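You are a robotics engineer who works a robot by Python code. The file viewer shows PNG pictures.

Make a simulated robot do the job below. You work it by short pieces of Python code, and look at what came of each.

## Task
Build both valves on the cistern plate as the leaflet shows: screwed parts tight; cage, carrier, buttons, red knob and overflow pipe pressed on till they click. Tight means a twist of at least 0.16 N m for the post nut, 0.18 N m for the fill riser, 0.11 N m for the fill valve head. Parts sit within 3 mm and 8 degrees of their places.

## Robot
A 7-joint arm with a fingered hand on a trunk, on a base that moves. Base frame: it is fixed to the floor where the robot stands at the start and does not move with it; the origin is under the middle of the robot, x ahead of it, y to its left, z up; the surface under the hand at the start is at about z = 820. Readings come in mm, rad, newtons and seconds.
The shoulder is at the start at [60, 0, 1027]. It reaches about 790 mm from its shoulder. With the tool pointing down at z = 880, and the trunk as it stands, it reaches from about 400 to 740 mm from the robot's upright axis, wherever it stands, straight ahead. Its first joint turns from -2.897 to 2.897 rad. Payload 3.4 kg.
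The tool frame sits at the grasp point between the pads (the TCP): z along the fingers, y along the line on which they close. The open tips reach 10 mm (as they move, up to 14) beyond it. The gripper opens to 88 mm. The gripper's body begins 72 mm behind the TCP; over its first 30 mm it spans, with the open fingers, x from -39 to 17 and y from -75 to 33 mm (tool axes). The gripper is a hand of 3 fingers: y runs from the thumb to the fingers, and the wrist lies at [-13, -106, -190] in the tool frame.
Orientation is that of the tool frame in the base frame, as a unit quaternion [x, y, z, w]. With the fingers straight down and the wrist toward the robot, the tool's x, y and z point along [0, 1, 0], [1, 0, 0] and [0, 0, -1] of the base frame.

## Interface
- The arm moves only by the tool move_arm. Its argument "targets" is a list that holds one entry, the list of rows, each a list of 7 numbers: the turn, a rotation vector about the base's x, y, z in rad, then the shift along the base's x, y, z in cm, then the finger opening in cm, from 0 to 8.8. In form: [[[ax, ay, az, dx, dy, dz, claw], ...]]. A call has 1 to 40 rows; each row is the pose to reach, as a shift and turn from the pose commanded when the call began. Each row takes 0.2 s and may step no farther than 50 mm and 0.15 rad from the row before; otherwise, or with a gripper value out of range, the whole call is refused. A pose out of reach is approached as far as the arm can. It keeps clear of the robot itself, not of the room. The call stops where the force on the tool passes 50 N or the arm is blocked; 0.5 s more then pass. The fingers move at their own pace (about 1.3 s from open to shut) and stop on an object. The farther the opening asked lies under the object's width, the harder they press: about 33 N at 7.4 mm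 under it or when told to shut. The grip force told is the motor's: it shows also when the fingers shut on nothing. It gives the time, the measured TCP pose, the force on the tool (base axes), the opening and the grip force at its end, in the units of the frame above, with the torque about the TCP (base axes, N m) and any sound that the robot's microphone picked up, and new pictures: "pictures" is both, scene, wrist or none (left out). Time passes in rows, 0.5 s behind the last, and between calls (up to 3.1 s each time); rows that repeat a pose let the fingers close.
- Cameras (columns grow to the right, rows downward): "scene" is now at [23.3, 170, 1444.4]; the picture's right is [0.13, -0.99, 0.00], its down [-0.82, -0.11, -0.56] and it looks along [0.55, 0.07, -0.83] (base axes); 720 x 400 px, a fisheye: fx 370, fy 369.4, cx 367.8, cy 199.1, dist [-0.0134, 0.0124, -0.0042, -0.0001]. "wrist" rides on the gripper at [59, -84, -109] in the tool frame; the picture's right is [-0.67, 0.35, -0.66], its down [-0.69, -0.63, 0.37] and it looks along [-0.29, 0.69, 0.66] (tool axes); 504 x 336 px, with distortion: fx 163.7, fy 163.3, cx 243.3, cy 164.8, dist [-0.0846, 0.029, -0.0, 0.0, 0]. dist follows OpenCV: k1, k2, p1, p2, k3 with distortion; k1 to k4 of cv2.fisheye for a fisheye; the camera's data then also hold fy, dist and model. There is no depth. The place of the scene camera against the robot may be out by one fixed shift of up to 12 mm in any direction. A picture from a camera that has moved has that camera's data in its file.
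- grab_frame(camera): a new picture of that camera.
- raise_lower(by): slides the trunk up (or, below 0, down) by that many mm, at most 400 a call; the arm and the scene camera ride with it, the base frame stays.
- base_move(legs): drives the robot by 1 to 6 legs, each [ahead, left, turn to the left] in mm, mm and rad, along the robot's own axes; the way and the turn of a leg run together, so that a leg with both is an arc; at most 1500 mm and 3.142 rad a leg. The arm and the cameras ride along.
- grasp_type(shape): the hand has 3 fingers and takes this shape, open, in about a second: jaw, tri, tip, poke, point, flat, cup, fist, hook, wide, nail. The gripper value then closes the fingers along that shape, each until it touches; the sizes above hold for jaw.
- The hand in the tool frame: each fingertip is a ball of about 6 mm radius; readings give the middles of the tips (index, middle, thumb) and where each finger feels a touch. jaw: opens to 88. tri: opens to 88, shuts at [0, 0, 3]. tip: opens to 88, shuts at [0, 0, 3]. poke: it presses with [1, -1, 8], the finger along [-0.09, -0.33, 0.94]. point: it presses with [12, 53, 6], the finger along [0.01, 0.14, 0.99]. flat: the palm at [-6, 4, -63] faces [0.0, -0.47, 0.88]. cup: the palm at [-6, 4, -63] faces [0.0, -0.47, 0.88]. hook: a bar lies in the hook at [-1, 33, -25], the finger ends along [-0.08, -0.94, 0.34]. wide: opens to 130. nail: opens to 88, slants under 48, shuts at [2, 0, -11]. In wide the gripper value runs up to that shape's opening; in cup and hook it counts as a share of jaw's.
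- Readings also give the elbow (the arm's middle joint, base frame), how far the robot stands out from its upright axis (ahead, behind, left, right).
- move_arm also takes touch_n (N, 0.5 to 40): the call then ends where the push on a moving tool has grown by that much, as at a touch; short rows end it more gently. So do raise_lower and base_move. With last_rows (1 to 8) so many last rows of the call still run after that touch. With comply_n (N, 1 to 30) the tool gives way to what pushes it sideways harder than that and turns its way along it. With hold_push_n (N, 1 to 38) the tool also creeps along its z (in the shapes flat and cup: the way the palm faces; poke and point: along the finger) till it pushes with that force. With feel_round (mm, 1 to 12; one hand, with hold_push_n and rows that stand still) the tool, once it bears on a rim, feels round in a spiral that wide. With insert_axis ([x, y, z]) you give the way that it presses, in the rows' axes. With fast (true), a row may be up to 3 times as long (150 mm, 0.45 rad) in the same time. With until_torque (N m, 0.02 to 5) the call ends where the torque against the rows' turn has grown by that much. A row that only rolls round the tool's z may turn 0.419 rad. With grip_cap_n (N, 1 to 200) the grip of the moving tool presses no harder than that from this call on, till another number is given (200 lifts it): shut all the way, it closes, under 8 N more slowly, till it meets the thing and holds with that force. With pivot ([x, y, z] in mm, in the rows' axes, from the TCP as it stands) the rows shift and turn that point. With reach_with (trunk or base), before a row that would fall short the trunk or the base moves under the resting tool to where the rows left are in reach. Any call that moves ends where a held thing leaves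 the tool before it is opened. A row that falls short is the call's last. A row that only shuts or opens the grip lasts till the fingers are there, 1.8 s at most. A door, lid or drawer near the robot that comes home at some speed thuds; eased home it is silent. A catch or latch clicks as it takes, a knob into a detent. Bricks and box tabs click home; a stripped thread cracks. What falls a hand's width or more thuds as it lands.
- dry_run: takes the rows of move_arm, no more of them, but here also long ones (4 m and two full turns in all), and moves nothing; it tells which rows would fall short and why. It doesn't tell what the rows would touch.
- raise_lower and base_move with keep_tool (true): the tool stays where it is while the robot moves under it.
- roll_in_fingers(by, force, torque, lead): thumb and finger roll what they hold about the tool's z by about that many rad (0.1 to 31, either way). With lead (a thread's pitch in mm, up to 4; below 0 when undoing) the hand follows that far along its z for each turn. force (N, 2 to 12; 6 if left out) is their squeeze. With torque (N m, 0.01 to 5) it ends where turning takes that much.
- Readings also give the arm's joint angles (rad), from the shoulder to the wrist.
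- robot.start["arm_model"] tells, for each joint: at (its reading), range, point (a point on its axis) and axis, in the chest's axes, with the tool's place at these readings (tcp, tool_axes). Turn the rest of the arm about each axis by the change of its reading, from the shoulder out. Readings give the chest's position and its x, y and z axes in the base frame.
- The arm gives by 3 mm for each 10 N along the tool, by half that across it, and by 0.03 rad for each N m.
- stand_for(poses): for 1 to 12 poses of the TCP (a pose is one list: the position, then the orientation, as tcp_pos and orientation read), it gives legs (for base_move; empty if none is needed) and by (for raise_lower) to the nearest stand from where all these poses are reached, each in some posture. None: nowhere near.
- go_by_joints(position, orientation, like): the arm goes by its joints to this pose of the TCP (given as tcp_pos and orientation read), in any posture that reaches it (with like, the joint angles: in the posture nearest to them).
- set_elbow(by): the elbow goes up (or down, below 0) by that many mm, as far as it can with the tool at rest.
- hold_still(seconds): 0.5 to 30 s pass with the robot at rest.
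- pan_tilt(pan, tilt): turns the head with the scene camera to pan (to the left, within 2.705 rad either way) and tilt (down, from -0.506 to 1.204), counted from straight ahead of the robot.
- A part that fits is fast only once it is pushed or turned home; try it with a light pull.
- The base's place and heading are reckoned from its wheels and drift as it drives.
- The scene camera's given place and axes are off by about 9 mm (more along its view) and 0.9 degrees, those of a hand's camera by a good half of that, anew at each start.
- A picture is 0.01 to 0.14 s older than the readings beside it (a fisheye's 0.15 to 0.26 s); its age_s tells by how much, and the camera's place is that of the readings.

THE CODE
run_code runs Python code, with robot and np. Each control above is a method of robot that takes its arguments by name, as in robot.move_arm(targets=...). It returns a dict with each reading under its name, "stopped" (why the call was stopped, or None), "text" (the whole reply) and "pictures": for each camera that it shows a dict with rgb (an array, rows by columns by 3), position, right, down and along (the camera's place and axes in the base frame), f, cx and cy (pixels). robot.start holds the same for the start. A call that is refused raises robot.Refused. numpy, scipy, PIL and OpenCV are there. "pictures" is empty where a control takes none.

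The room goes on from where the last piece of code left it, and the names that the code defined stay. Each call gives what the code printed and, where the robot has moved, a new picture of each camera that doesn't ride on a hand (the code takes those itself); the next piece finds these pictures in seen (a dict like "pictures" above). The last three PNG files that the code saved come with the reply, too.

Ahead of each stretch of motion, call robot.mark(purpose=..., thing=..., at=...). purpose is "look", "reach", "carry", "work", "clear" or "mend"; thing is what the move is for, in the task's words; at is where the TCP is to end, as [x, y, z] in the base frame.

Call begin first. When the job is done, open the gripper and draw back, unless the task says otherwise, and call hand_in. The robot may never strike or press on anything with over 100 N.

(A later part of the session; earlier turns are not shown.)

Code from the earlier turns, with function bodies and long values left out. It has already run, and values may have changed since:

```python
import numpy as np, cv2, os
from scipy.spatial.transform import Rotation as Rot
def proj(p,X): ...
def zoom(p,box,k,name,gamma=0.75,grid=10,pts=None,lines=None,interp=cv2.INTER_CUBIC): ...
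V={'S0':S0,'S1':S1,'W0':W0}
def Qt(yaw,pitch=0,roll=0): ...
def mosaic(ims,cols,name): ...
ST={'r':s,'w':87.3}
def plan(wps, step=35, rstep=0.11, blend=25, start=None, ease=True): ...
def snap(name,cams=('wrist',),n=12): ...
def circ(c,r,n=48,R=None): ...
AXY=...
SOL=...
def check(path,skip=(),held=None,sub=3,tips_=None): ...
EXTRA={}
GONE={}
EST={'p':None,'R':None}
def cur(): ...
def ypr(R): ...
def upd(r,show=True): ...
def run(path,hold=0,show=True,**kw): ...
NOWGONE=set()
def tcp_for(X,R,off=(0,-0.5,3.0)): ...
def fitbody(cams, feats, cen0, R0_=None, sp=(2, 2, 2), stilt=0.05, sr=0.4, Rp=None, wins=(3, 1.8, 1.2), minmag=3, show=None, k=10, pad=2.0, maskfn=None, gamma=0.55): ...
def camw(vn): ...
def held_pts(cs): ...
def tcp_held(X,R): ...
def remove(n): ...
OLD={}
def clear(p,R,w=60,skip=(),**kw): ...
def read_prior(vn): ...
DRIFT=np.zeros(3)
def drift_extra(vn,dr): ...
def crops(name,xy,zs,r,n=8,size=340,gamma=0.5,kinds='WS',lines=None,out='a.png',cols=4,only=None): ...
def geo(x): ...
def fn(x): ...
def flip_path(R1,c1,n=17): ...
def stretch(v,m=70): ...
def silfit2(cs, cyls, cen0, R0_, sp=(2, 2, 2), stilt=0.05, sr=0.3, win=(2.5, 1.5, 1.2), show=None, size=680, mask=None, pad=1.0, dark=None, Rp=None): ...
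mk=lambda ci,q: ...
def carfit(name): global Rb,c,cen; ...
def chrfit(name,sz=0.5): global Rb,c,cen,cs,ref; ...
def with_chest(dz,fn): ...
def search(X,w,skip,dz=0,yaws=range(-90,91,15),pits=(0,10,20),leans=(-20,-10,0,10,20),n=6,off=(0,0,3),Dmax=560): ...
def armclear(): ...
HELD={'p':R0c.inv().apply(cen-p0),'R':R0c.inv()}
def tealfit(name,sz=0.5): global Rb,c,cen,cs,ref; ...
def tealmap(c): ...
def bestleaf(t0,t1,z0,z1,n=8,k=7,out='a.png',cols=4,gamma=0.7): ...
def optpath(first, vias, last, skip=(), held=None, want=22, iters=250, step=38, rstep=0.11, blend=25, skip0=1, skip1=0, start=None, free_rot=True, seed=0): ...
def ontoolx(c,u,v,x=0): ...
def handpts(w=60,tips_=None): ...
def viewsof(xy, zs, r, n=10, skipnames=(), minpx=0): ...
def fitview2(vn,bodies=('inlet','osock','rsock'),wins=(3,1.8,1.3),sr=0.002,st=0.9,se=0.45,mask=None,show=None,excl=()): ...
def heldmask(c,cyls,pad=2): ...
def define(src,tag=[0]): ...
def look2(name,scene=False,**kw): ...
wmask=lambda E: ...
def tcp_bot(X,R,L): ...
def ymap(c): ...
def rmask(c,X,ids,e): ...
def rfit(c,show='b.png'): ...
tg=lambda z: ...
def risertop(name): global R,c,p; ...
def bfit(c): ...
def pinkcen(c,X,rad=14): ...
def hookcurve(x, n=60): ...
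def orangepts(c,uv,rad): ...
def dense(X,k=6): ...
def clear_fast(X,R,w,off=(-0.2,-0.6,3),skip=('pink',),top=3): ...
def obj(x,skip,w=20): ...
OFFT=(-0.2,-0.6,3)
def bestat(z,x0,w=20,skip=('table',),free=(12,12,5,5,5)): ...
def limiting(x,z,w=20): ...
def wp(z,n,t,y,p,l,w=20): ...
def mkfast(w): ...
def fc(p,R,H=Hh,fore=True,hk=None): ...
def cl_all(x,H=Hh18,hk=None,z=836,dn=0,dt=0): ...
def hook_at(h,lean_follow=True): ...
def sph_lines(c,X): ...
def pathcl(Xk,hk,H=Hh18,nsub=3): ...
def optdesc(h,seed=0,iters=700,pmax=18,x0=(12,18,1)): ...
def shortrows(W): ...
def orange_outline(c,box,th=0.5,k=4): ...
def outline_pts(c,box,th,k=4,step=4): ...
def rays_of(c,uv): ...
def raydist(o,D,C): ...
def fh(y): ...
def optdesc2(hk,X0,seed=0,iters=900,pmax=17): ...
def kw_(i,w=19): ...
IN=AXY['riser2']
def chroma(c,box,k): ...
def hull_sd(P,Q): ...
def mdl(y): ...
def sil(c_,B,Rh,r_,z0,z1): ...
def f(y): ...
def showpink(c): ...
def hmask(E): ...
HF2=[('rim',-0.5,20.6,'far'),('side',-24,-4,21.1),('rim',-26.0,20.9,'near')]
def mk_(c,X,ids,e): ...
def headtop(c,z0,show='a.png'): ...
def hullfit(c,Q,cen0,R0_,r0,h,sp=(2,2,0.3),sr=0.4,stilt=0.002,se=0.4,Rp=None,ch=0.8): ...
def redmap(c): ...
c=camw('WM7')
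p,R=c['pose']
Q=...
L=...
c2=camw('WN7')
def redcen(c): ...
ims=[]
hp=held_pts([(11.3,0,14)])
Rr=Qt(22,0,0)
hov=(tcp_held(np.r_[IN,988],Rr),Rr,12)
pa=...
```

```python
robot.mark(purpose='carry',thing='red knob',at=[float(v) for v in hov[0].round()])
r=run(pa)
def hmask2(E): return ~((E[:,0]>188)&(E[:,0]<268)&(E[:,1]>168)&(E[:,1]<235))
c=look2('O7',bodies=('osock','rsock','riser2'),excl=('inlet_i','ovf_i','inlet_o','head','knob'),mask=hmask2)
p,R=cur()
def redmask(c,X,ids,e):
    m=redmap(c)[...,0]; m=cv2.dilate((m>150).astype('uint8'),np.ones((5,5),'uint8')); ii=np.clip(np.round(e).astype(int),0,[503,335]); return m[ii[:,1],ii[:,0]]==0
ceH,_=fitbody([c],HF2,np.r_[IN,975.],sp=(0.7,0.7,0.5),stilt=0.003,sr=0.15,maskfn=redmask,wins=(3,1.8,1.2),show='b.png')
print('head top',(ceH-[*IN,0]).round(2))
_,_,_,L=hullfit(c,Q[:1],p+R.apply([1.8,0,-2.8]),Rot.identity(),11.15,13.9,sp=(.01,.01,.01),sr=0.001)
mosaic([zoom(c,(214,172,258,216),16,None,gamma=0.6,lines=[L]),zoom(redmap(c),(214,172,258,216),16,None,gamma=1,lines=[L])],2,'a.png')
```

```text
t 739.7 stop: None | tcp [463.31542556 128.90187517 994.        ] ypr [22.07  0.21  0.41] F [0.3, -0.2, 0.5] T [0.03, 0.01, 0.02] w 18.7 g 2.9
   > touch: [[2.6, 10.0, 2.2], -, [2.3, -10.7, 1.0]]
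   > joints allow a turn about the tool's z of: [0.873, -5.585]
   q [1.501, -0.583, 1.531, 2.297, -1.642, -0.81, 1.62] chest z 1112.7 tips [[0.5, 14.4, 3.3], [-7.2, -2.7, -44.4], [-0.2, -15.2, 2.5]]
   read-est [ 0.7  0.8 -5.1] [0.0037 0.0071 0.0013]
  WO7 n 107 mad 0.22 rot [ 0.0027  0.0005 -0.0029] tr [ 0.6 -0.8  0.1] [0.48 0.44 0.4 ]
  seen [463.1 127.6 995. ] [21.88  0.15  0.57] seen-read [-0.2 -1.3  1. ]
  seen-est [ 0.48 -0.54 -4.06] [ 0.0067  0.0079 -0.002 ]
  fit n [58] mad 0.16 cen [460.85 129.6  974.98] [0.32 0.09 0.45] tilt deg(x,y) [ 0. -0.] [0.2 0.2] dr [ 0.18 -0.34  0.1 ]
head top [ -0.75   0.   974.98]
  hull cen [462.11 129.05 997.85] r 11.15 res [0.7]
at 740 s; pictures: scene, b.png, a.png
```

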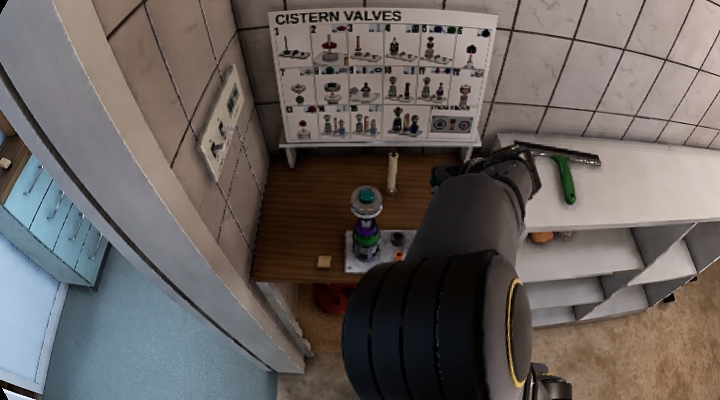

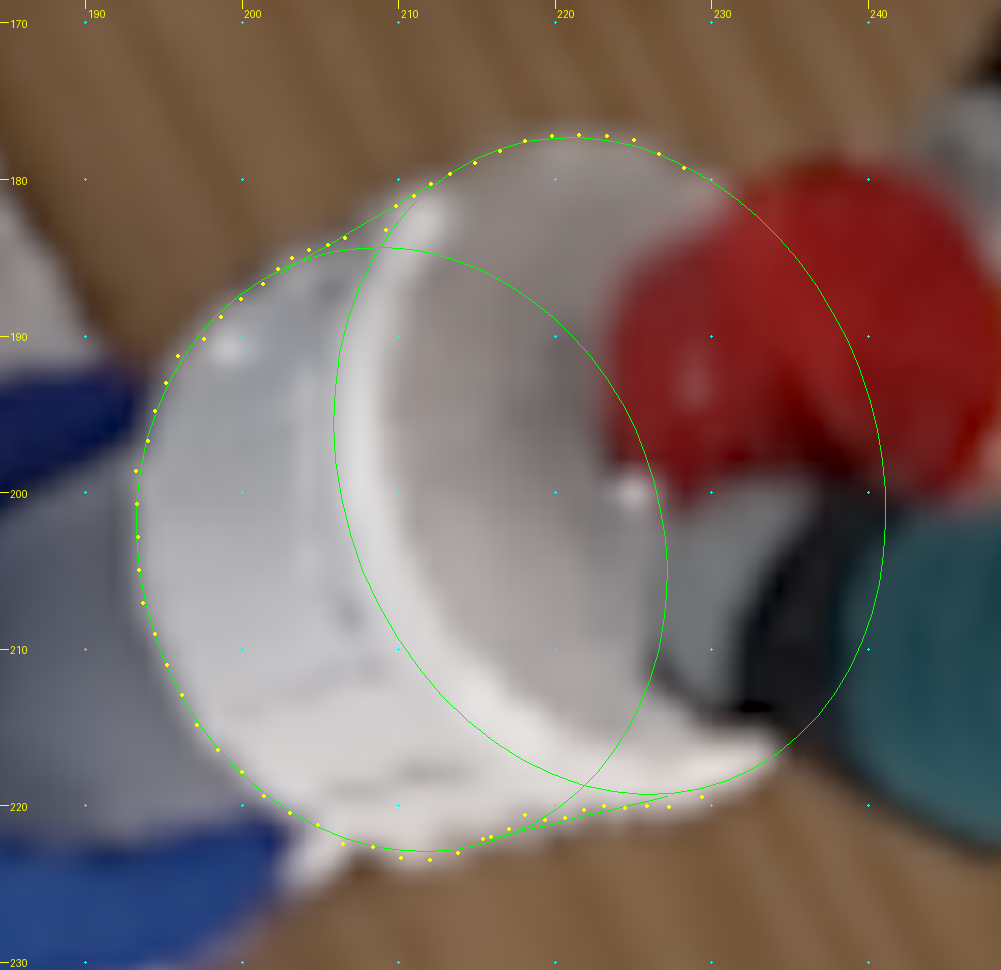

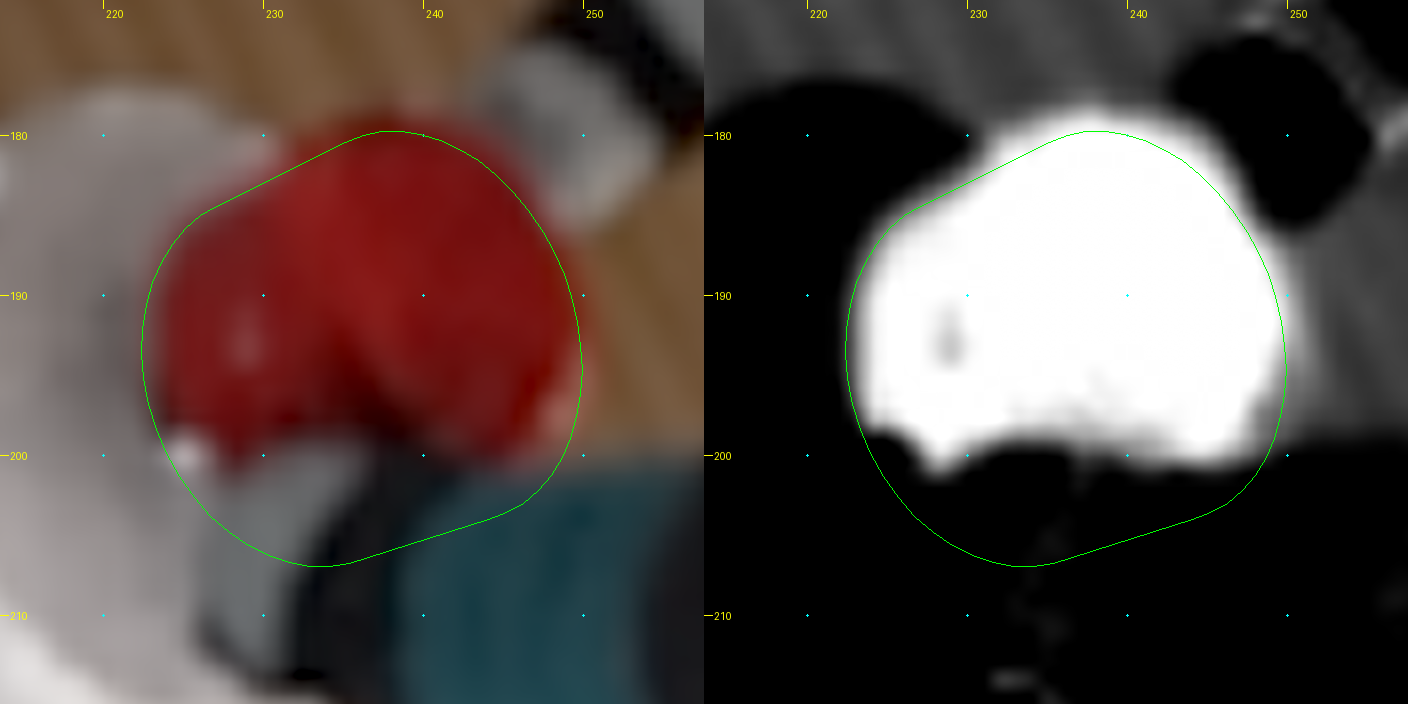

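```python
Q=[(222.9,190),(223,195),(225,185.5),(229,183),(234,180.0),(238,179.2),(243,180.3),(247.3,185.5),(249.8,191),(249.8,195),(248.5,199)]
for st in (0.002,0.06):
    ce,Rh,rk,L=hullfit(c,Q,p+R.apply([2,0,-2.8]),Rot.identity(),11.1,13.9,sp=(3,0.5,0.7),Rp=R,sr=0.15,stilt=st)
    B=ce+Rh.apply([0,0,-13.9]); print('top in tool',R.inv().apply(ce-p).round(2),'axis',Rh.apply([0,0,1]).round(3),'bottom - pin top',(B-ceH-[0,0,8]).round(2))
```

```text
hull cen [462.14 129.7  998.26] r 11.04 res [-0.1 -0.2 -0.1 -0.2  0.3 -0.1  0.3 -0.3  0.2 -0.  -0.2]
top in tool [ 2.32  0.4  -3.2 ] axis [-0.  0.  1.] bottom - pin top [1.29 0.1  1.38]
  hull cen [462.05 129.76 998.17] r 11.03 res [-0.1 -0.3 -0.  -0.1  0.2 -0.1  0.2 -0.3  0.1 -0.  -0.2]
top in tool [ 2.43  0.35 -3.11] axis [-0.024  0.005  1.   ] bottom - pin top [1.53 0.09 1.29]
at 740 s; pictures: none, as the robot has not moved
```

```python
p,R=cur(); d=np.array([-1.2,-0.1,0])
pa=[(p+d+[0,0,-z],R,12) for z in (0,0.6,1.6,2.8,4.0,5.2,6.4,7.6,8.8,10)]
r=run(pa,touch_n=2.5)
c=look2('P7',bodies=('osock','rsock','riser2'),excl=('inlet_i','ovf_i','inlet_o','head','knob'),mask=hmask2)
p,R=cur()
ceH,_=fitbody([c],HF2,np.r_[IN,975.],sp=(0.7,0.7,0.5),stilt=0.003,sr=0.15,maskfn=redmask,wins=(3,1.8,1.2))
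_,_,_,L=hullfit(c,Q[:1],p+R.apply([2.3,0.4,-3.2]),Rot.identity(),11.05,13.9,sp=(.01,.01,.01),sr=0.001)
print('bottom - pin top if unmoved',(p+R.apply([2.3,0.4,10.7])-ceH-[0,0,8]).round(2))
mosaic([zoom(c,(214,172,258,216),16,None,gamma=0.6,lines=[L]),zoom(redmap(c),(214,172,258,216),16,None,gamma=1,lines=[L])],2,'a.png')
```

```text
t 742.0 stop: None | tcp [463.81542556 127.10187517 989.5       ] ypr [22.07  0.27  0.51] F [0.0, 0.1, 1.2] T [-0.01, 0.01, 0.0] w 18.7 g 3.6
   > touch: [[2.0, 10.3, 1.2], -, [2.5, -9.6, 0.7]]
   > joints allow a turn about the tool's z of: [0.873, -5.585]
   q [1.531, -0.578, 1.567, 2.306, -1.613, -0.798, 1.585] chest z 1112.7 tips [[0.5, 14.4, 3.3], [-7.2, -2.7, -44.4], [-0.2, -15.2, 2.5]]
   read-est [ 1.9 -0.4  4.5] [-0.002   0.0009  0.0033]
  WP7 n 113 mad 0.19 rot [ 0.002   0.0017 -0.0035] tr [ 0.2 -1.2 -0.7] [0.47 0.44 0.39]
  seen [462.9 126.3 987.6] [21.94  0.23  0.63] seen-read [-0.9 -0.8 -1.9]
  seen-est [ 0.99 -1.14  2.59] [0.0002 0.0016 0.001 ]
  fit n [56] mad 0.15 cen [461.07 129.86 975.34] [0.39 0.1  0.53] tilt deg(x,y) [ 0. -0.] [0.2 0.2] dr [ 0.2 -0.1  0.2]
  hull cen [461.95 128.44 990.85] r 11.05 res [-0.1]
bottom - pin top if unmoved [ 0.75 -1.32 -6.39]
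at 742 s; pictures: scene, a.png
```

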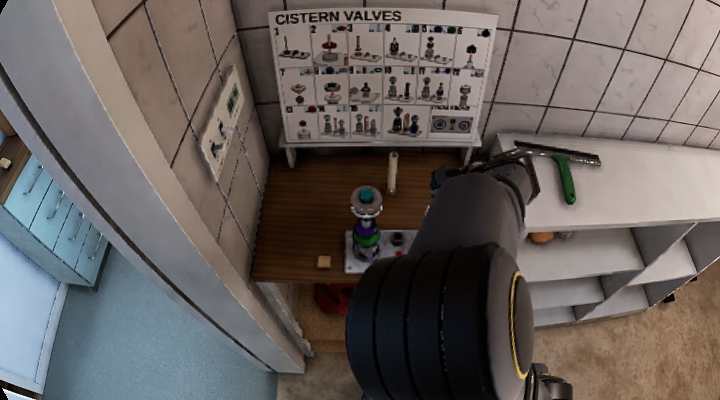

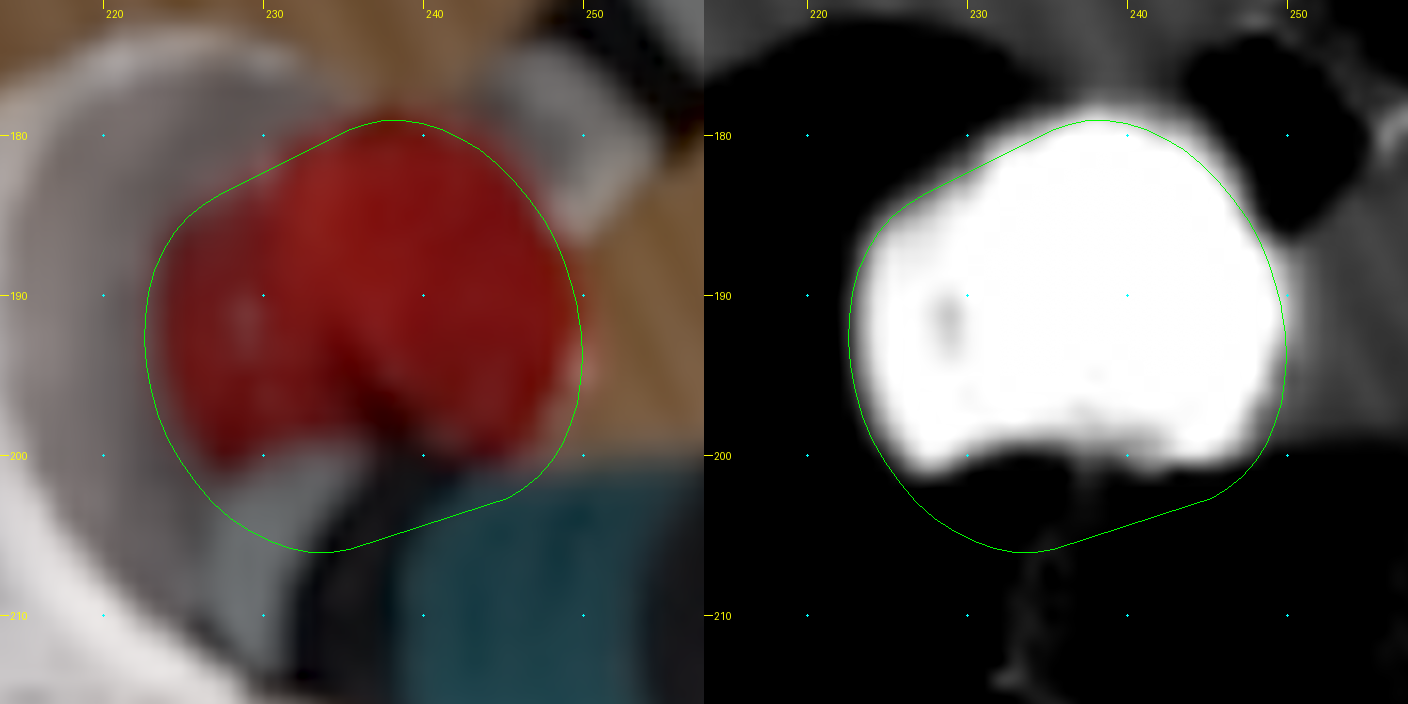

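```python
p,R=cur(); p=p+[0,0,0.8]; EST['p']=p
top=np.r_[IN+[-0.6,0.1],1003.5]-R.apply([0,-0.6,0])
robot.mark(purpose='work',thing='red knob (press till it clicks)',at=[float(v) for v in (top-[0,0,6]).round()])
r=run([(p,R,30),(p+[-0.3,0.5,7],R,30),(top,R,26),(top,R,3)],grip_cap_n=20)
c=look2('Q7',bodies=('osock','rsock','riser2'),excl=('inlet_i','ovf_i','inlet_o','head','knob'),mask=hmask2)
p,R=cur()
ceH,_=fitbody([c],HF2,np.r_[IN,975.],sp=(0.7,0.7,0.5),stilt=0.003,sr=0.15,maskfn=redmask,wins=(3,1.8,1.2))
Ls=[hullfit(c,Q[:1],ceH+[0,0,h+13.9],Rot.identity(),11.05,13.9,sp=(.01,.01,.01),sr=0.001)[3] for h in (0,3)]
T=p+R.apply(np.array(ST['r']['fingertips'])[[0,2]]); print('tips - axis',(T-[*ceH[:2],0]).round(1))
mosaic([zoom(c,(204,174,252,218),15,None,gamma=0.6,lines=Ls),zoom(redmap(c),(204,174,252,218),15,None,gamma=1,lines=Ls)],2,'a.png')
```

```text
t 745.4 stop: stopped in row 4: the held thing left the tool; the commanded pose is now the measured one | tcp [ 462.01542556  130.70187517 1002.1       ] ypr [22.07  0.27  0.51] F [0.2, 0.0, 0.8] T [0.0, 0.03, 0.03] w 4.3 g 13.5
   > joints allow a turn about the tool's z of: [0.873, -5.585]
   > stopped in row 4: the held thing left the tool; the commanded pose is now the measured one
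   q [1.457, -0.585, 1.491, 2.295, -1.669, -0.815, 1.653] chest z 1112.7 tips [[1.4, 3.6, 1.4], [-6.2, -2.7, -43.3], [0.7, -4.2, 1.3]]
  WQ7 n 116 mad 0.25 rot [ 0.0025  0.001  -0.0017] tr [ 0.1 -1.  -0.2] [0.49 0.45 0.4 ]
  seen [ 461.1  130.5 1001.7] [21.97  0.17  0.64] seen-read [-0.9 -0.2 -0.4]
  seen-est [-0.88 -0.18 -0.36] [ 0.0029 -0.0001 -0.0018]
  fit n [66] mad 0.11 cen [460.95 129.64 975.55] [0.44 0.07 0.66] tilt deg(x,y) [ 0. -0.] [0.2 0.2] dr [0.48 0.01 0.2 ]
  hull cen [460.95 129.64 989.45] r 11.05 res [-0.6]
  hull cen [460.95 129.64 992.45] r 11.05 res [-0.6]
tips - axis [[   2.3    4.1 1000.3]
 [  -3.7   -0.9 1000.5]]
at 745 s; pictures: scene, a.png
```

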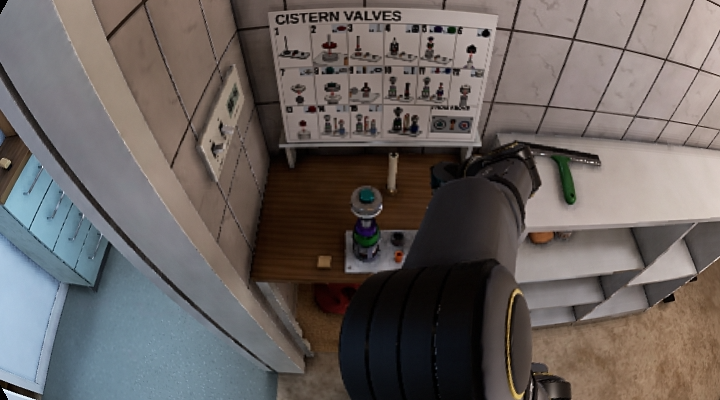

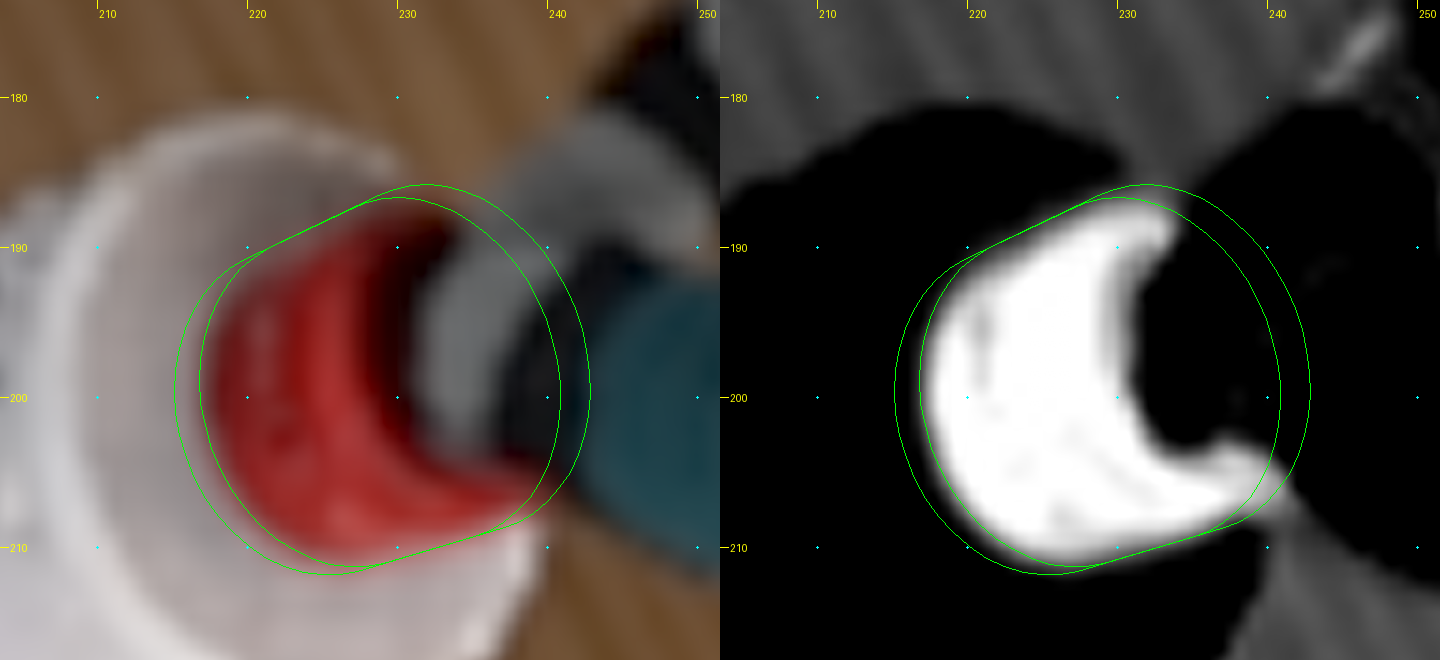

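```python
p,R=cur(); d=np.array([0.3,-1.3,0])
pa=[(p+d+[0,0,-z],R,3) for z in (0.8,2.5,4.5,6.5,8.5,10.5,12.5,14.5)]
r=run(pa,touch_n=16)
```

```text
t 747.2 stop: stopped in row 7: the force on the tool changed by as much as was asked; the commanded pose now lies on the row's line, as far along as the tool got | tcp [ 462.01542556  131.20187517 1000.8       ] ypr [22.07  0.27  0.51] F [-0.6, 0.4, 3.3] T [0.01, 0.04, -0.01] w 3.5 g 0.1
   > touch: [-, -, [3.3, -9.5, 10.3]]
   > joints allow a turn about the tool's z of: [0.873, -5.585]
   > heard: snap
   > stopped in row 7: the force on the tool changed by as much as was asked; the commanded pose now lies on the row's line, as far along as the tool got
   q [1.466, -0.578, 1.499, 2.292, -1.67, -0.812, 1.651] chest z 1112.5 tips [[0.5, 6.7, 2.7], [-6.6, -2.7, -40.5], [-0.2, -7.9, 3.2]]
at 747 s; pictures: scene
```

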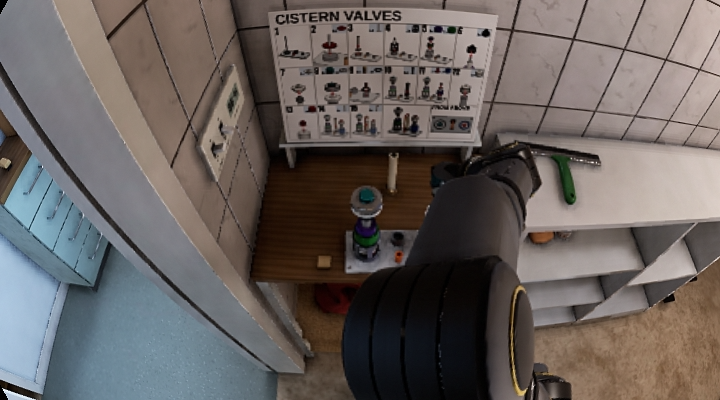

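```python
SOL['knob2']=[(11.3,975,991)]; AXY['knob2']=IN.copy()
EST['p']=EST['p']+[-0.6,-0.6,-0.4]
vs=viewsof(AXY['ovf'],(820,880,950),9,n=14,skipnames=('ovf',))
print([(v,round(np.linalg.norm(camw(v)['position']-np.r_[AXY['ovf'],900]))) for v in vs])
crops('ovf',AXY['ovf'],(818,952),13,only=vs[:8],size=390,lines=[(948.2,8),(948.2,5.8),(820,11),(835,11)])
```

```text
[('WG3', 179), ('WU2', 139), ('WL3', 204), ('WT2', 166), ('WQ3', 182), ('WI5', 261), ('WC5', 253), ('WD5', 253), ('WS5', 219), ('WP5', 259), ('WT5', 233), ('WU5', 233), ('WN5', 261), ('WO5', 263)]
at 747 s; pictures: a.png
```

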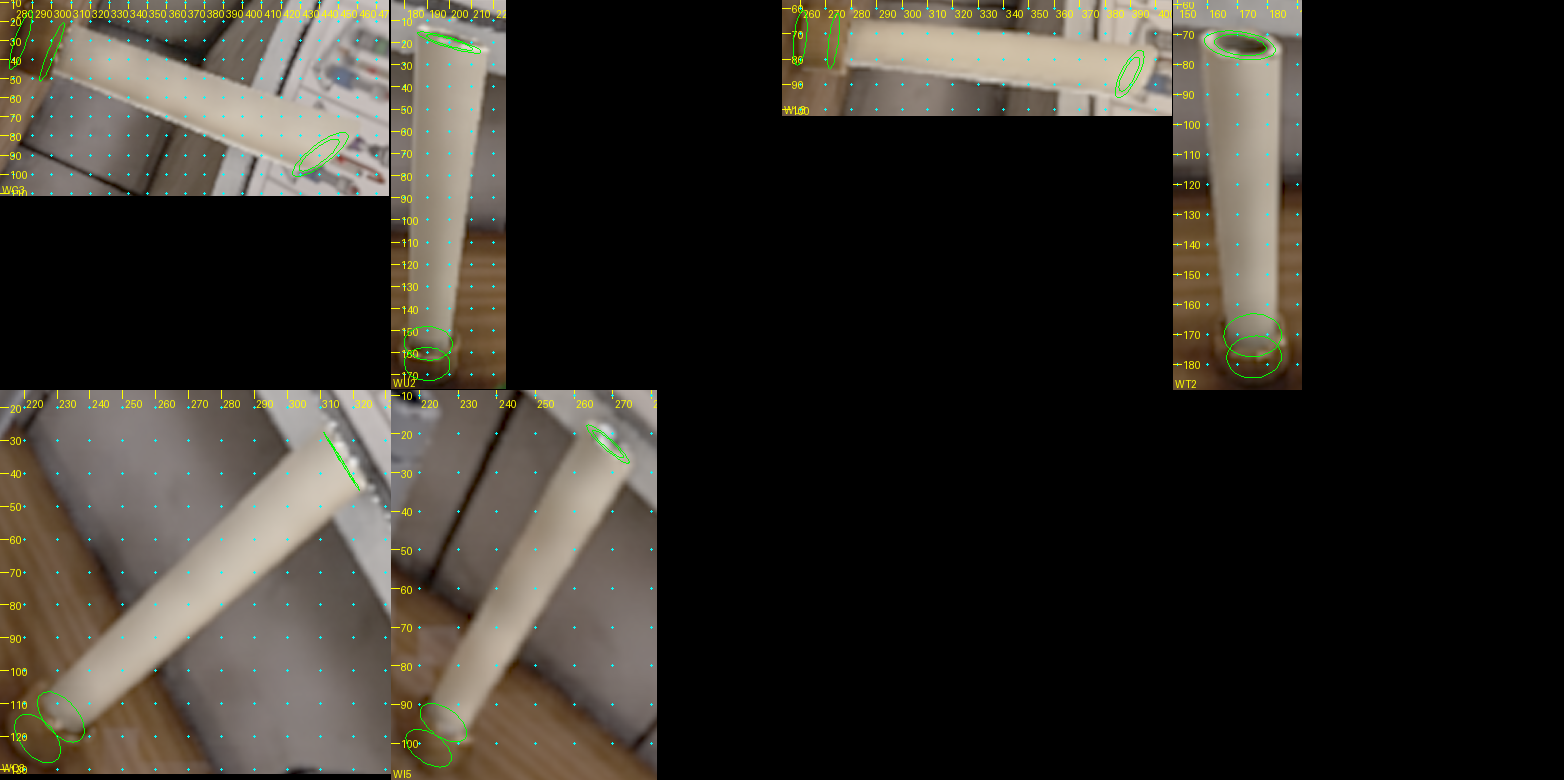

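```python
cams=[camw(v) for v in ['WT2','WQ3','WS5','WW6','WN6','WC7']]
OF=[('side',-104,-8,8.6),('rim',0,8.4,'far')]
cenO,RO=fitbody(cams,OF,np.r_[AXY['ovf'],949.],sp=(2,2,2),stilt=0.03,sr=0.8,show='a.png',k=6)
print('foot',cenO+RO.apply([0,0,-129]))
ims=[]
for vn in ['WK7','WT2','WQ3','WN6']:
    c_=camw(vn); ft=cenO+RO.apply([0,0,-120]); ce_=proj(c_,ft)[0]; s=163*26/np.linalg.norm(ft-c_['position'])*1.2
    ims.append(zoom(c_,(ce_[0]-s,ce_[1]-s,ce_[0]+s,ce_[1]+s),190/s,None,gamma=0.5,grid=0,lines=[proj(c_,circ([*ft[:2],h],12,30)) for h in (820,838)]))
mosaic(ims,4,'b.png')
```

```text
fit n [110, 107, 88, 107, 108, 109] mad 0.28 cen [605.05 234.86 949.98] [0.15 0.07 0.1 ] tilt deg(x,y) [-0.3 -0.2] [0.1 0.1] dr [ 0.54 -0.01]
foot [605.75042348 235.34701756 820.98150666]
at 747 s; pictures: a.png, b.png
```

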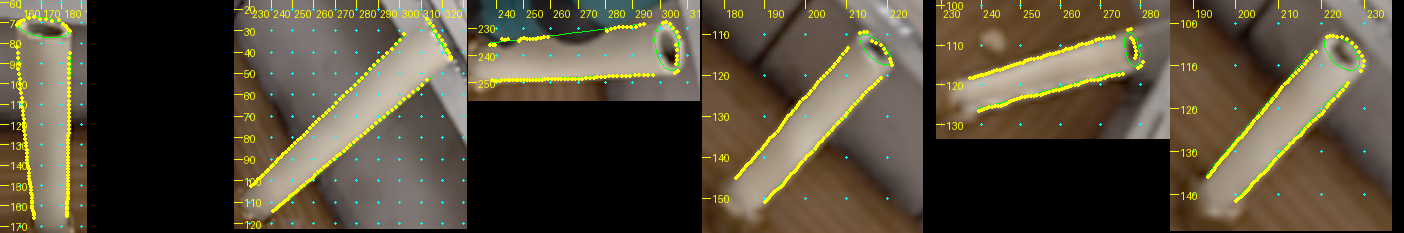

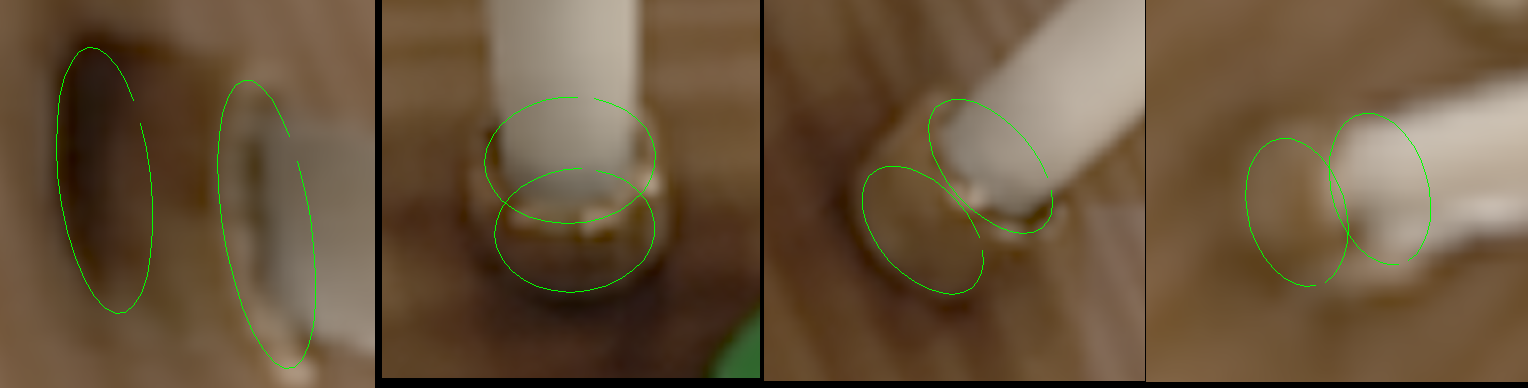

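```python
AXY['ovf']=cenO[:2].copy(); SOL['ovf']=[(9.1,820,950)]; SOL['vsock']=[(13.5,820,838)]; AXY['vsock']=np.array([605.7,235.3])
Xo=np.r_[AXY['ovf'],939.]
for yaw in list(range(-80,-29,10))+list(range(20,101,10)):
    rw=[]
    for ln in (-15,-8,0,8):
        R=Qt(yaw,0,ln); o,D=clear(tcp_for(Xo,R,OFFT),R,30,skip=('ovf',),top=1); rw.append(o[0])
    R=Qt(yaw,0,0); W=[(np.array([500,160,1020.]),Qt(22,0,0),30),(tcp_for(Xo+[0,0,30],R,OFFT),R,30),(tcp_for(Xo,R,OFFT),R,30)]
    print(yaw,rw,shortrows(W)[0])
OS=AXY['osock']
for yaw in (-20,-10,0,10,20,30):
    print('place',yaw,[[clear(tcp_for(np.r_[OS,z],Qt(yaw,0,ln),OFFT),Qt(yaw,0,ln),30,skip=('ovf',),top=1)[0][0] for z in (950,975)] for ln in (-10,0)])
```

```text
-80 [('leaf3', -15.7), ('leaf3', -20.9), ('leaf3', -17.4), ('leaf3', -0.5)] [2, 3]
-70 [('leaf2', -25.9), ('leaf2', -15.2), ('leaf3', 0.7), ('leaf0', 14.6)] [2, 3]
-60 [('leaf2', -9.6), ('leaf0', 0.6), ('leaf0', 5.9), ('leaf0', 9.6)] [2, 3]
-50 [('leaf0', -6.1), ('leaf0', -1.6), ('leaf0', 1.9), ('leaf0', 5.1)] [2, 3]
-40 [('leaf0', -6.7), ('leaf0', -4.1), ('leaf0', -1.4), ('leaf0', 1.3)] [2, 3]
-30 [('leaf0', -7.6), ('leaf0', -5.8), ('leaf0', -3.8), ('leaf0', -1.7)] [2, 3]
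20 [('leaf0', 1.6), ('leaf0', 0.4), ('leaf0', -1.0), ('leaf1', -3.0)] []
30 [('leaf0', 5.3), ('leaf0', 3.0), ('leaf0', 0.4), ('leaf1', -5.7)] []
40 [('leaf0', 7.4), ('leaf0', 4.5), ('leaf2', -0.9), ('leaf2', -8.6)] []
50 [('leaf0', 10.2), ('leaf0', 6.7), ('leaf2', -1.6), ('leaf2', -10.7)] []
60 [('leaf0', 13.5), ('leaf2', 9.5), ('leaf2', -1.2), ('leaf2', -11.5)] []
70 [('leaf0', 17.3), ('leaf1', 11.3), ('leaf2', 0.1), ('leaf2', -11.0)] []
80 [('leaf0', 21.3), ('leaf1', 13.8), ('leaf1', 2.4), ('leaf5', -10.3)] []
90 [('leaf0', 25.5), ('leaf2', 15.1), ('leaf5', -2.4), ('leaf5', -29.2)] []
100 [('leaf2', 25.9), ('leaf5', 6.0), ('leaf5', -20.5), ('leaf5', -46.9)] []
place -20 [[('carrier2', 12.8), ('chrome2', 16.0)], [('carrier2', 21.4), ('carrier2', 21.7)]]
place -10 [[('carrier2', 14.6), ('chrome2', 19.1)], [('carrier2', 24.5), ('carrier2', 25.9)]]
place 0 [[('carrier2', 16.7), ('chrome2', 21.9)], [('carrier2', 27.1), ('carrier2', 30.1)]]
place 10 [[('chrome2', 16.7), ('chrome2', 24.4)], [('head2', 28.5), ('head2', 32.4)]]
place 20 [[('chrome2', 14.4), ('chrome2', 21.9)], [('head2', 24.4), ('head2', 28.8)]]
place 30 [[('chrome2', 10.4), ('chrome2', 17.7)], [('head2', 20.5), ('head2', 25.5)]]
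at 747 s; pictures: scene
```

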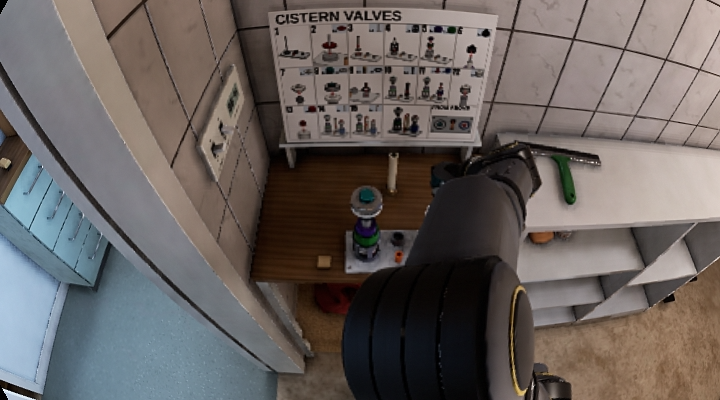

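```python
Rg=Qt(63,0,-10); gO=(tcp_for(Xo,Rg,OFFT),Rg,32); preO=(gO[0]+[-1,0,26],Rg,32)
p,R=cur()
pa=plan([(p+[2,1,16],R,12),(np.array([545,185,1010.]),Qt(46,0,-6),32),(preO[0]+[-8,-4,14],Qt(61,0,-10),32),preO],step=32,blend=14)
cl,ok=check(pa,skip=('knob2',)); print([clear(p_,R_,w_,top=1)[0][0] for p_,R_,w_ in pa]); print(shortrows(pa+[gO]))
assert ok and cl>8
robot.mark(purpose='reach',thing='overflow pipe',at=[float(v) for v in gO[0].round()])
r=run(pa); print(armclear())
c=look2('R7',bodies=(),excl=('inlet_i','ovf_i','inlet_o','head','knob'))
ce,Ro=fitbody([c],[('side',-104,-4,9.05),('rim',0,8.6,'far'),('rim',0,5.9,'all')],cenO,sp=(2,2,0.5),stilt=0.006,sr=0.3,show='a.png')
p,R=cur(); print(ce-cenO)
```

```text
rows 9 D 305 482 [('head2', (12.4, 0)), ('ovf', (13.8, 8)), ('leaf2', (15.7, 8)), ('leaf1', (17.3, 8)), ('leaf3', (18.5, 8))] | every row is in reach
[('knob2', 13.4), ('knob2', 15.3), ('knob2', 24.7), ('knob2', 43.2), ('head2', 60.7), ('ovf', 47.1), ('ovf', 30.7), ('ovf', 20.6), ('ovf', 13.8)]
([], 'every row is in reach')
t 749.6 stop: None | tcp [603.91542556 236.00187517 968.6       ] ypr [63.17  0.03 -9.94] F [-0.3, 0.0, -0.3] T [0.03, 0.0, -0.01] w 31.6 g 0.0
   > joints allow a turn about the tool's z of: [1.396, -0.873]
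   q [2.213, -0.981, 2.124, 1.41, -1.573, -1.119, 1.288] chest z 1112.7 tips [[0.1, 21.6, 2.5], [-6.8, -3.1, -38.0], [0.7, -22.6, 1.6]]
   read-est [0.4 0.4 0.7] [-0.0003  0.0011  0.003 ]
(array([ 261.7,  163.7, 1241. ]), [('knob2', np.float64(143.9)), ('teal2', np.float64(144.6))])
  WR7 n 28 mad 0.28 rot [-0.0016  0.0001  0.0005] tr [-0.  -2.2  0.1] [0.4  0.38 0.6 ]
  seen [603.2 234.1 968.2] [63.17  0.1  -9.98] seen-read [-0.7 -1.9 -0.4]
  seen-est [-0.26 -1.47  0.29] [-0.0017  0.0008  0.0029]
  fit n [119] mad 0.12 cen [604.96 234.37 950.05] [0.44 0.3  0.49] tilt deg(x,y) [-0.2 -0.3] [0.2 0.3] dr [-0.04  0.85  0.5 ]
[-0.08479099 -0.4897904   0.07496582]
at 750 s; pictures: scene, a.png
```

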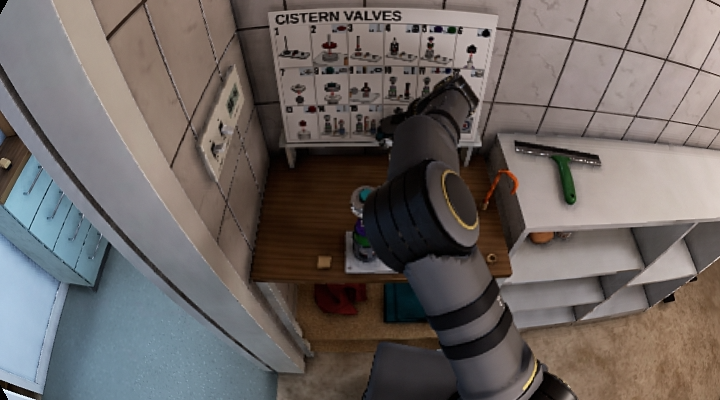

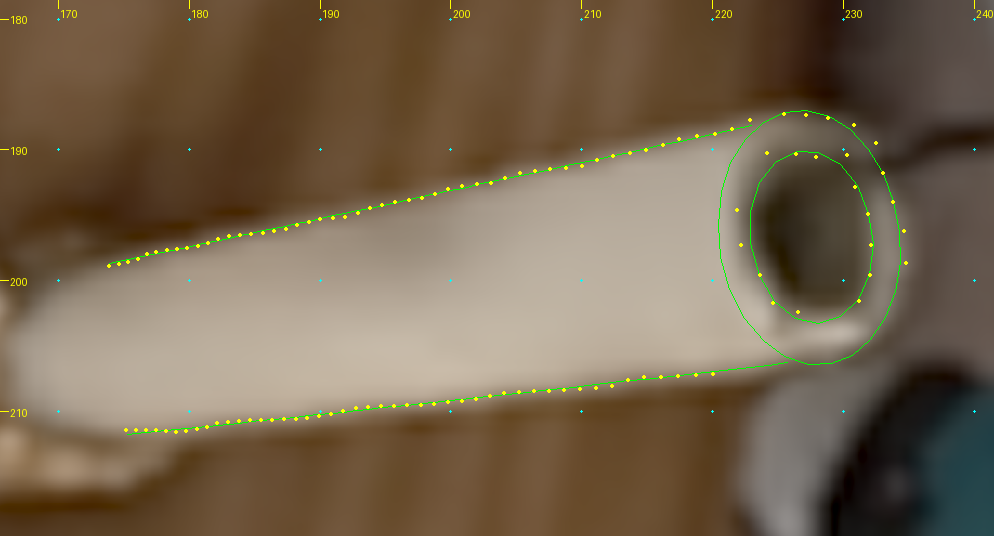

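```python
OF=[('side',-104,-4,9.0),('rim',0,9.1,'far'),('rim',0,6.35,'all')]
Xo=np.r_[ce[:2],939.]; Rg=Qt(63.1,0,-10); pg=tcp_for(Xo,Rg,(0,-0.6,3))
pa=plan([(pg,Rg,32)],step=10,ease=False); print(check(pa,skip=('ovf',)))
r=run(pa,touch_n=4)
c=look2('S7',bodies=(),excl=('inlet_i','ovf_i','inlet_o','head','knob'))
ce,Ro=fitbody([c],OF,np.r_[ce[:2],950.],sp=(2,2,0.5),stilt=0.006,sr=0.3,show='a.png')
p,R=cur(); ax=R.inv().apply(Ro.apply([0,0,1.])); tt=R.inv().apply(ce-p); s=(2.6-tt[2])/ax[2]; print('axis at tips level',(tt+s*ax).round(2),'below top',round(-s,1))
```

```text
rows 3 D 481 481 [('leaf0', (11.7, 2)), ('leaf1', (12.6, 2)), ('leaf2', (12.9, 2)), ('leaf3', (18.4, 1)), ('ledge', (20.2, 2))] | every row is in reach
(11.7, True)
t 751.1 stop: None | tcp [606.01542556 236.90187517 942.2       ] ypr [63.06 -0.09 -9.94] F [-0.3, 0.1, 0.7] T [0.0, 0.0, -0.01] w 31.6 g 0.1
   > joints allow a turn about the tool's z of: [1.047, -0.873]
   q [2.231, -1.031, 2.154, 1.407, -1.522, -1.094, 1.246] chest z 1112.7 tips [[0.1, 21.6, 2.5], [-6.8, -3.1, -38.0], [0.7, -22.6, 1.6]]
   read-est [1.4 1.8 0.2] [ 0.0018  0.0007 -0.0008]
  WS7 n 27 mad 0.25 rot [-0.0013 -0.0005  0.0004] tr [ 0.6 -1.8 -0. ] [0.36 0.34 0.56]
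  seen [605.6 234.9 942.4] [ 63.04   0.   -10.01] seen-read [-0.5 -2.   0.2]
  seen-est [ 0.96 -0.16  0.48] [-0.     -0.0001 -0.0011]
  fit n [109] mad 0.12 cen [604.54 234.69 949.98] [0.52 0.36 0.47] tilt deg(x,y) [-0. -0.] [0.2 0.3] dr [-0.03  0.09 -0.15]
axis at tips level [ 1.41 -0.47  2.6 ] below top 10.4
at 751 s; pictures: scene, a.png
```

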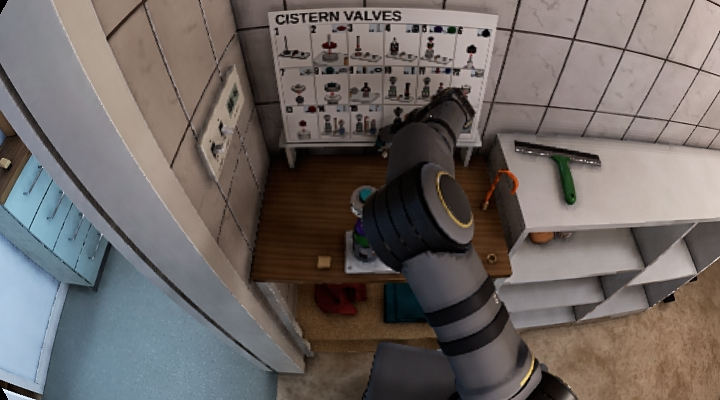

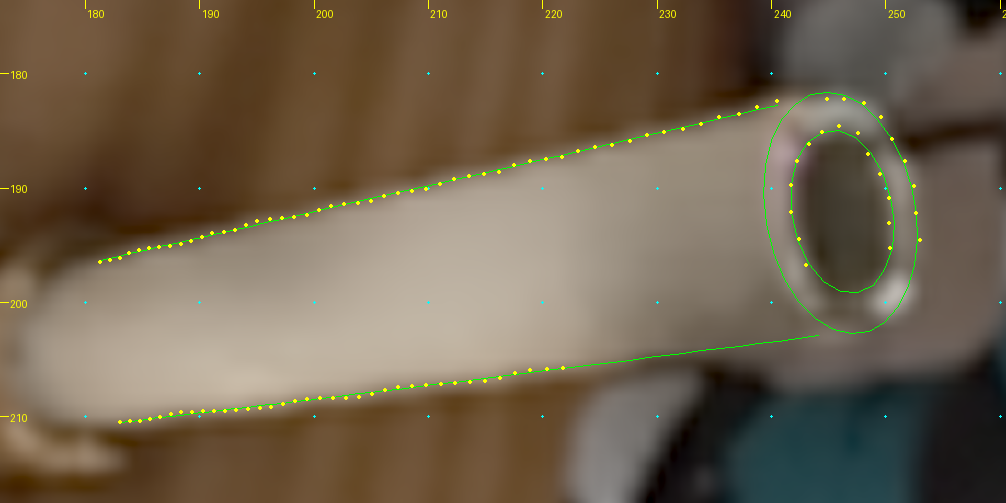

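```python
p,R=cur(); p=p+R.apply([1.3,0,0])*[1,1,0]
r=run([(p,R,26),(p,R,8)],hold=1,grip_cap_n=3.5)
c=look2('T7',bodies=(),excl=('inlet_i','ovf_i','inlet_o','head','knob'))
p,R=cur()
ce,Ro=fitbody([c],OF,np.r_[ce[:2],950.],sp=(2,2,0.5),stilt=0.02,sr=0.2,show='a.png')
ax=R.inv().apply(Ro.apply([0,0,1.])); tt=R.inv().apply(ce-p); s=(2.6-tt[2])/ax[2]; print('axis at tips level',(tt+s*ax).round(2),'below top',round(-s,1))
```

```text
t 752.8 stop: None | tcp [605.71542556 236.80187517 942.        ] ypr [63.06 -0.09 -9.94] F [0.9, 0.3, 1.5] T [0.02, -0.01, 0.0] w 11.3 g 3.2
   > mean force: [-0.06, 0.43, 0.12]
   > touch: [[-0.1, 7.6, 3.5], -, [0.3, -9.8, 1.5]]
   > joints allow a turn about the tool's z of: [1.047, -0.873]
   q [2.225, -1.03, 2.152, 1.415, -1.518, -1.093, 1.244] chest z 1112.8 tips [[0.9, 11.1, 3.9], [-6.8, -2.9, -43.6], [0.0, -15.0, 2.8]]
   read-est [ 1.4  1.6 -0.4] [0.0018 0.0008 0.0003]
  WT7 n 21 mad 0.37 rot [-0.0016  0.0006  0.0001] tr [-1.  -0.2 -1. ] [0.36 0.34 0.56]
  seen [604.  236.8 940.7] [63.07  0.01 -9.96] seen-read [-1.7 -0.  -1.3]
  seen-est [-0.28  1.56 -1.73] [0.0001 0.0008 0.0006]
  fit n [102] mad 0.13 cen [602.32 233.88 949.92] [0.55 0.38 0.48] tilt deg(x,y) [-1.  -1.3] [0.5 0.7] dr [-0.11  0.3   0.  ]
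axis at tips level [ 1.28 -2.93  2.6 ] below top 12.0
at 753 s; pictures: scene, a.png
```

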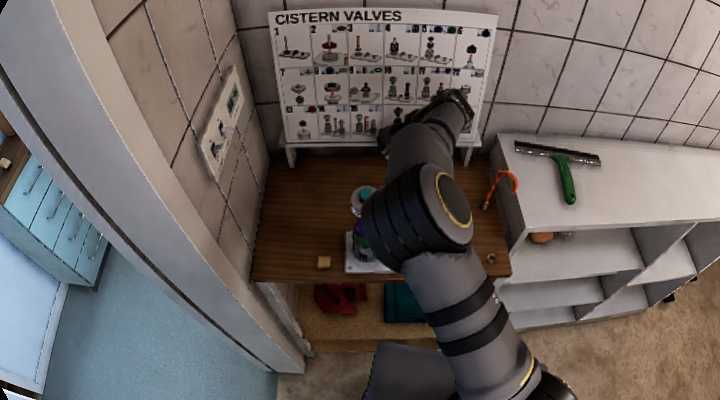

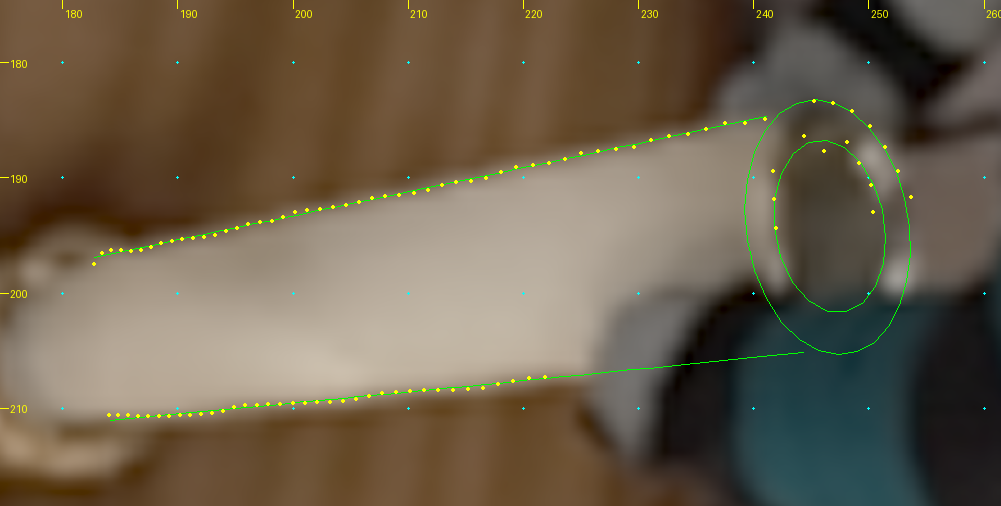

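```python
EST['p']=EST['p']+[0.7,-1.2,1.2]
p,R=cur()
robot.mark(purpose='carry',thing='overflow pipe',at=[468.0,196.5,956.0])
r=run([(p+[0,0,z],R,8) for z in (3,9,16,24)]+[(p+[-2,-0.5,32],R,8)])
c=look2('U7',bodies=(),excl=('inlet_i','ovf_i','inlet_o','head','knob'))
p,R=cur()
OF2=[('side',-126,-4,9.0),('rim',0,9.1,'far'),('rim',0,6.35,'all'),('rim',-130,8.9,'near')]
def pipefit(c,top0,R0_,show='a.png',stilt=0.05,wins=(5,3,1.8,1.2),sp=(0.7,0.4,0.8),maskfn=None):
    p,R=c['pose']; ce,Ro=fitbody([c],OF2,p+R.apply(top0),R0_,sp=sp,Rp=R,stilt=stilt,sr=0.12,show=show,wins=wins,maskfn=maskfn)
    B=ce+Ro.apply([0,0,-130]); print('top in tool',R.inv().apply(ce-p).round(2),'bottom in tool',R.inv().apply(B-p).round(2),'bottom',B.round(1)); return ce,Ro,B
ce,Ro,B=pipefit(c,[2.2,-1.5,-7.6],Rot.identity())
```

```text
t 754.4 stop: None | tcp [603.01542556 235.20187517 974.1       ] ypr [63.06 -0.09 -9.94] F [0.5, -0.3, -0.4] T [-0.03, 0.01, 0.02] w 10.9 g 3.6
   > touch: [[0.2, 6.9, 3.9], -, [1.3, -10.1, 2.9]]
   > joints allow a turn about the tool's z of: [1.396, -0.873]
   q [2.208, -0.96, 2.124, 1.424, -1.587, -1.117, 1.29] chest z 1112.8 tips [[0.9, 11.1, 3.9], [-7.1, -2.9, -44.9], [0.0, -15.0, 2.8]]
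   read-est [0.3 0.1 0.2] [ 0.0018 -0.     -0.0003]
  WU7 n 29 mad 0.31 rot [-0.002   0.0004  0.0005] tr [-0.5 -1.9 -0.6] [0.41 0.38 0.6 ]
  seen [601.5 233.3 973.5] [63.06  0.04 -9.96] seen-read [-1.5 -1.9 -0.6]
  seen-est [-1.23 -1.8  -0.38] [-0.0005  0.0002 -0.0002]
  fit n [132] mad 0.11 cen [600.81 231.52 981.09] [0.49 0.34 0.47] tilt deg(x,y) [-0.8  0.4] [0.1 0.2] dr [-0.    0.05  0.09  0.04]
top in tool [-1.06 -1.89 -7.49] bottom in tool [ 19.53  -2.29 120.86] bottom [602.5 230.6 851.1]
at 754 s; pictures: scene, a.png
```

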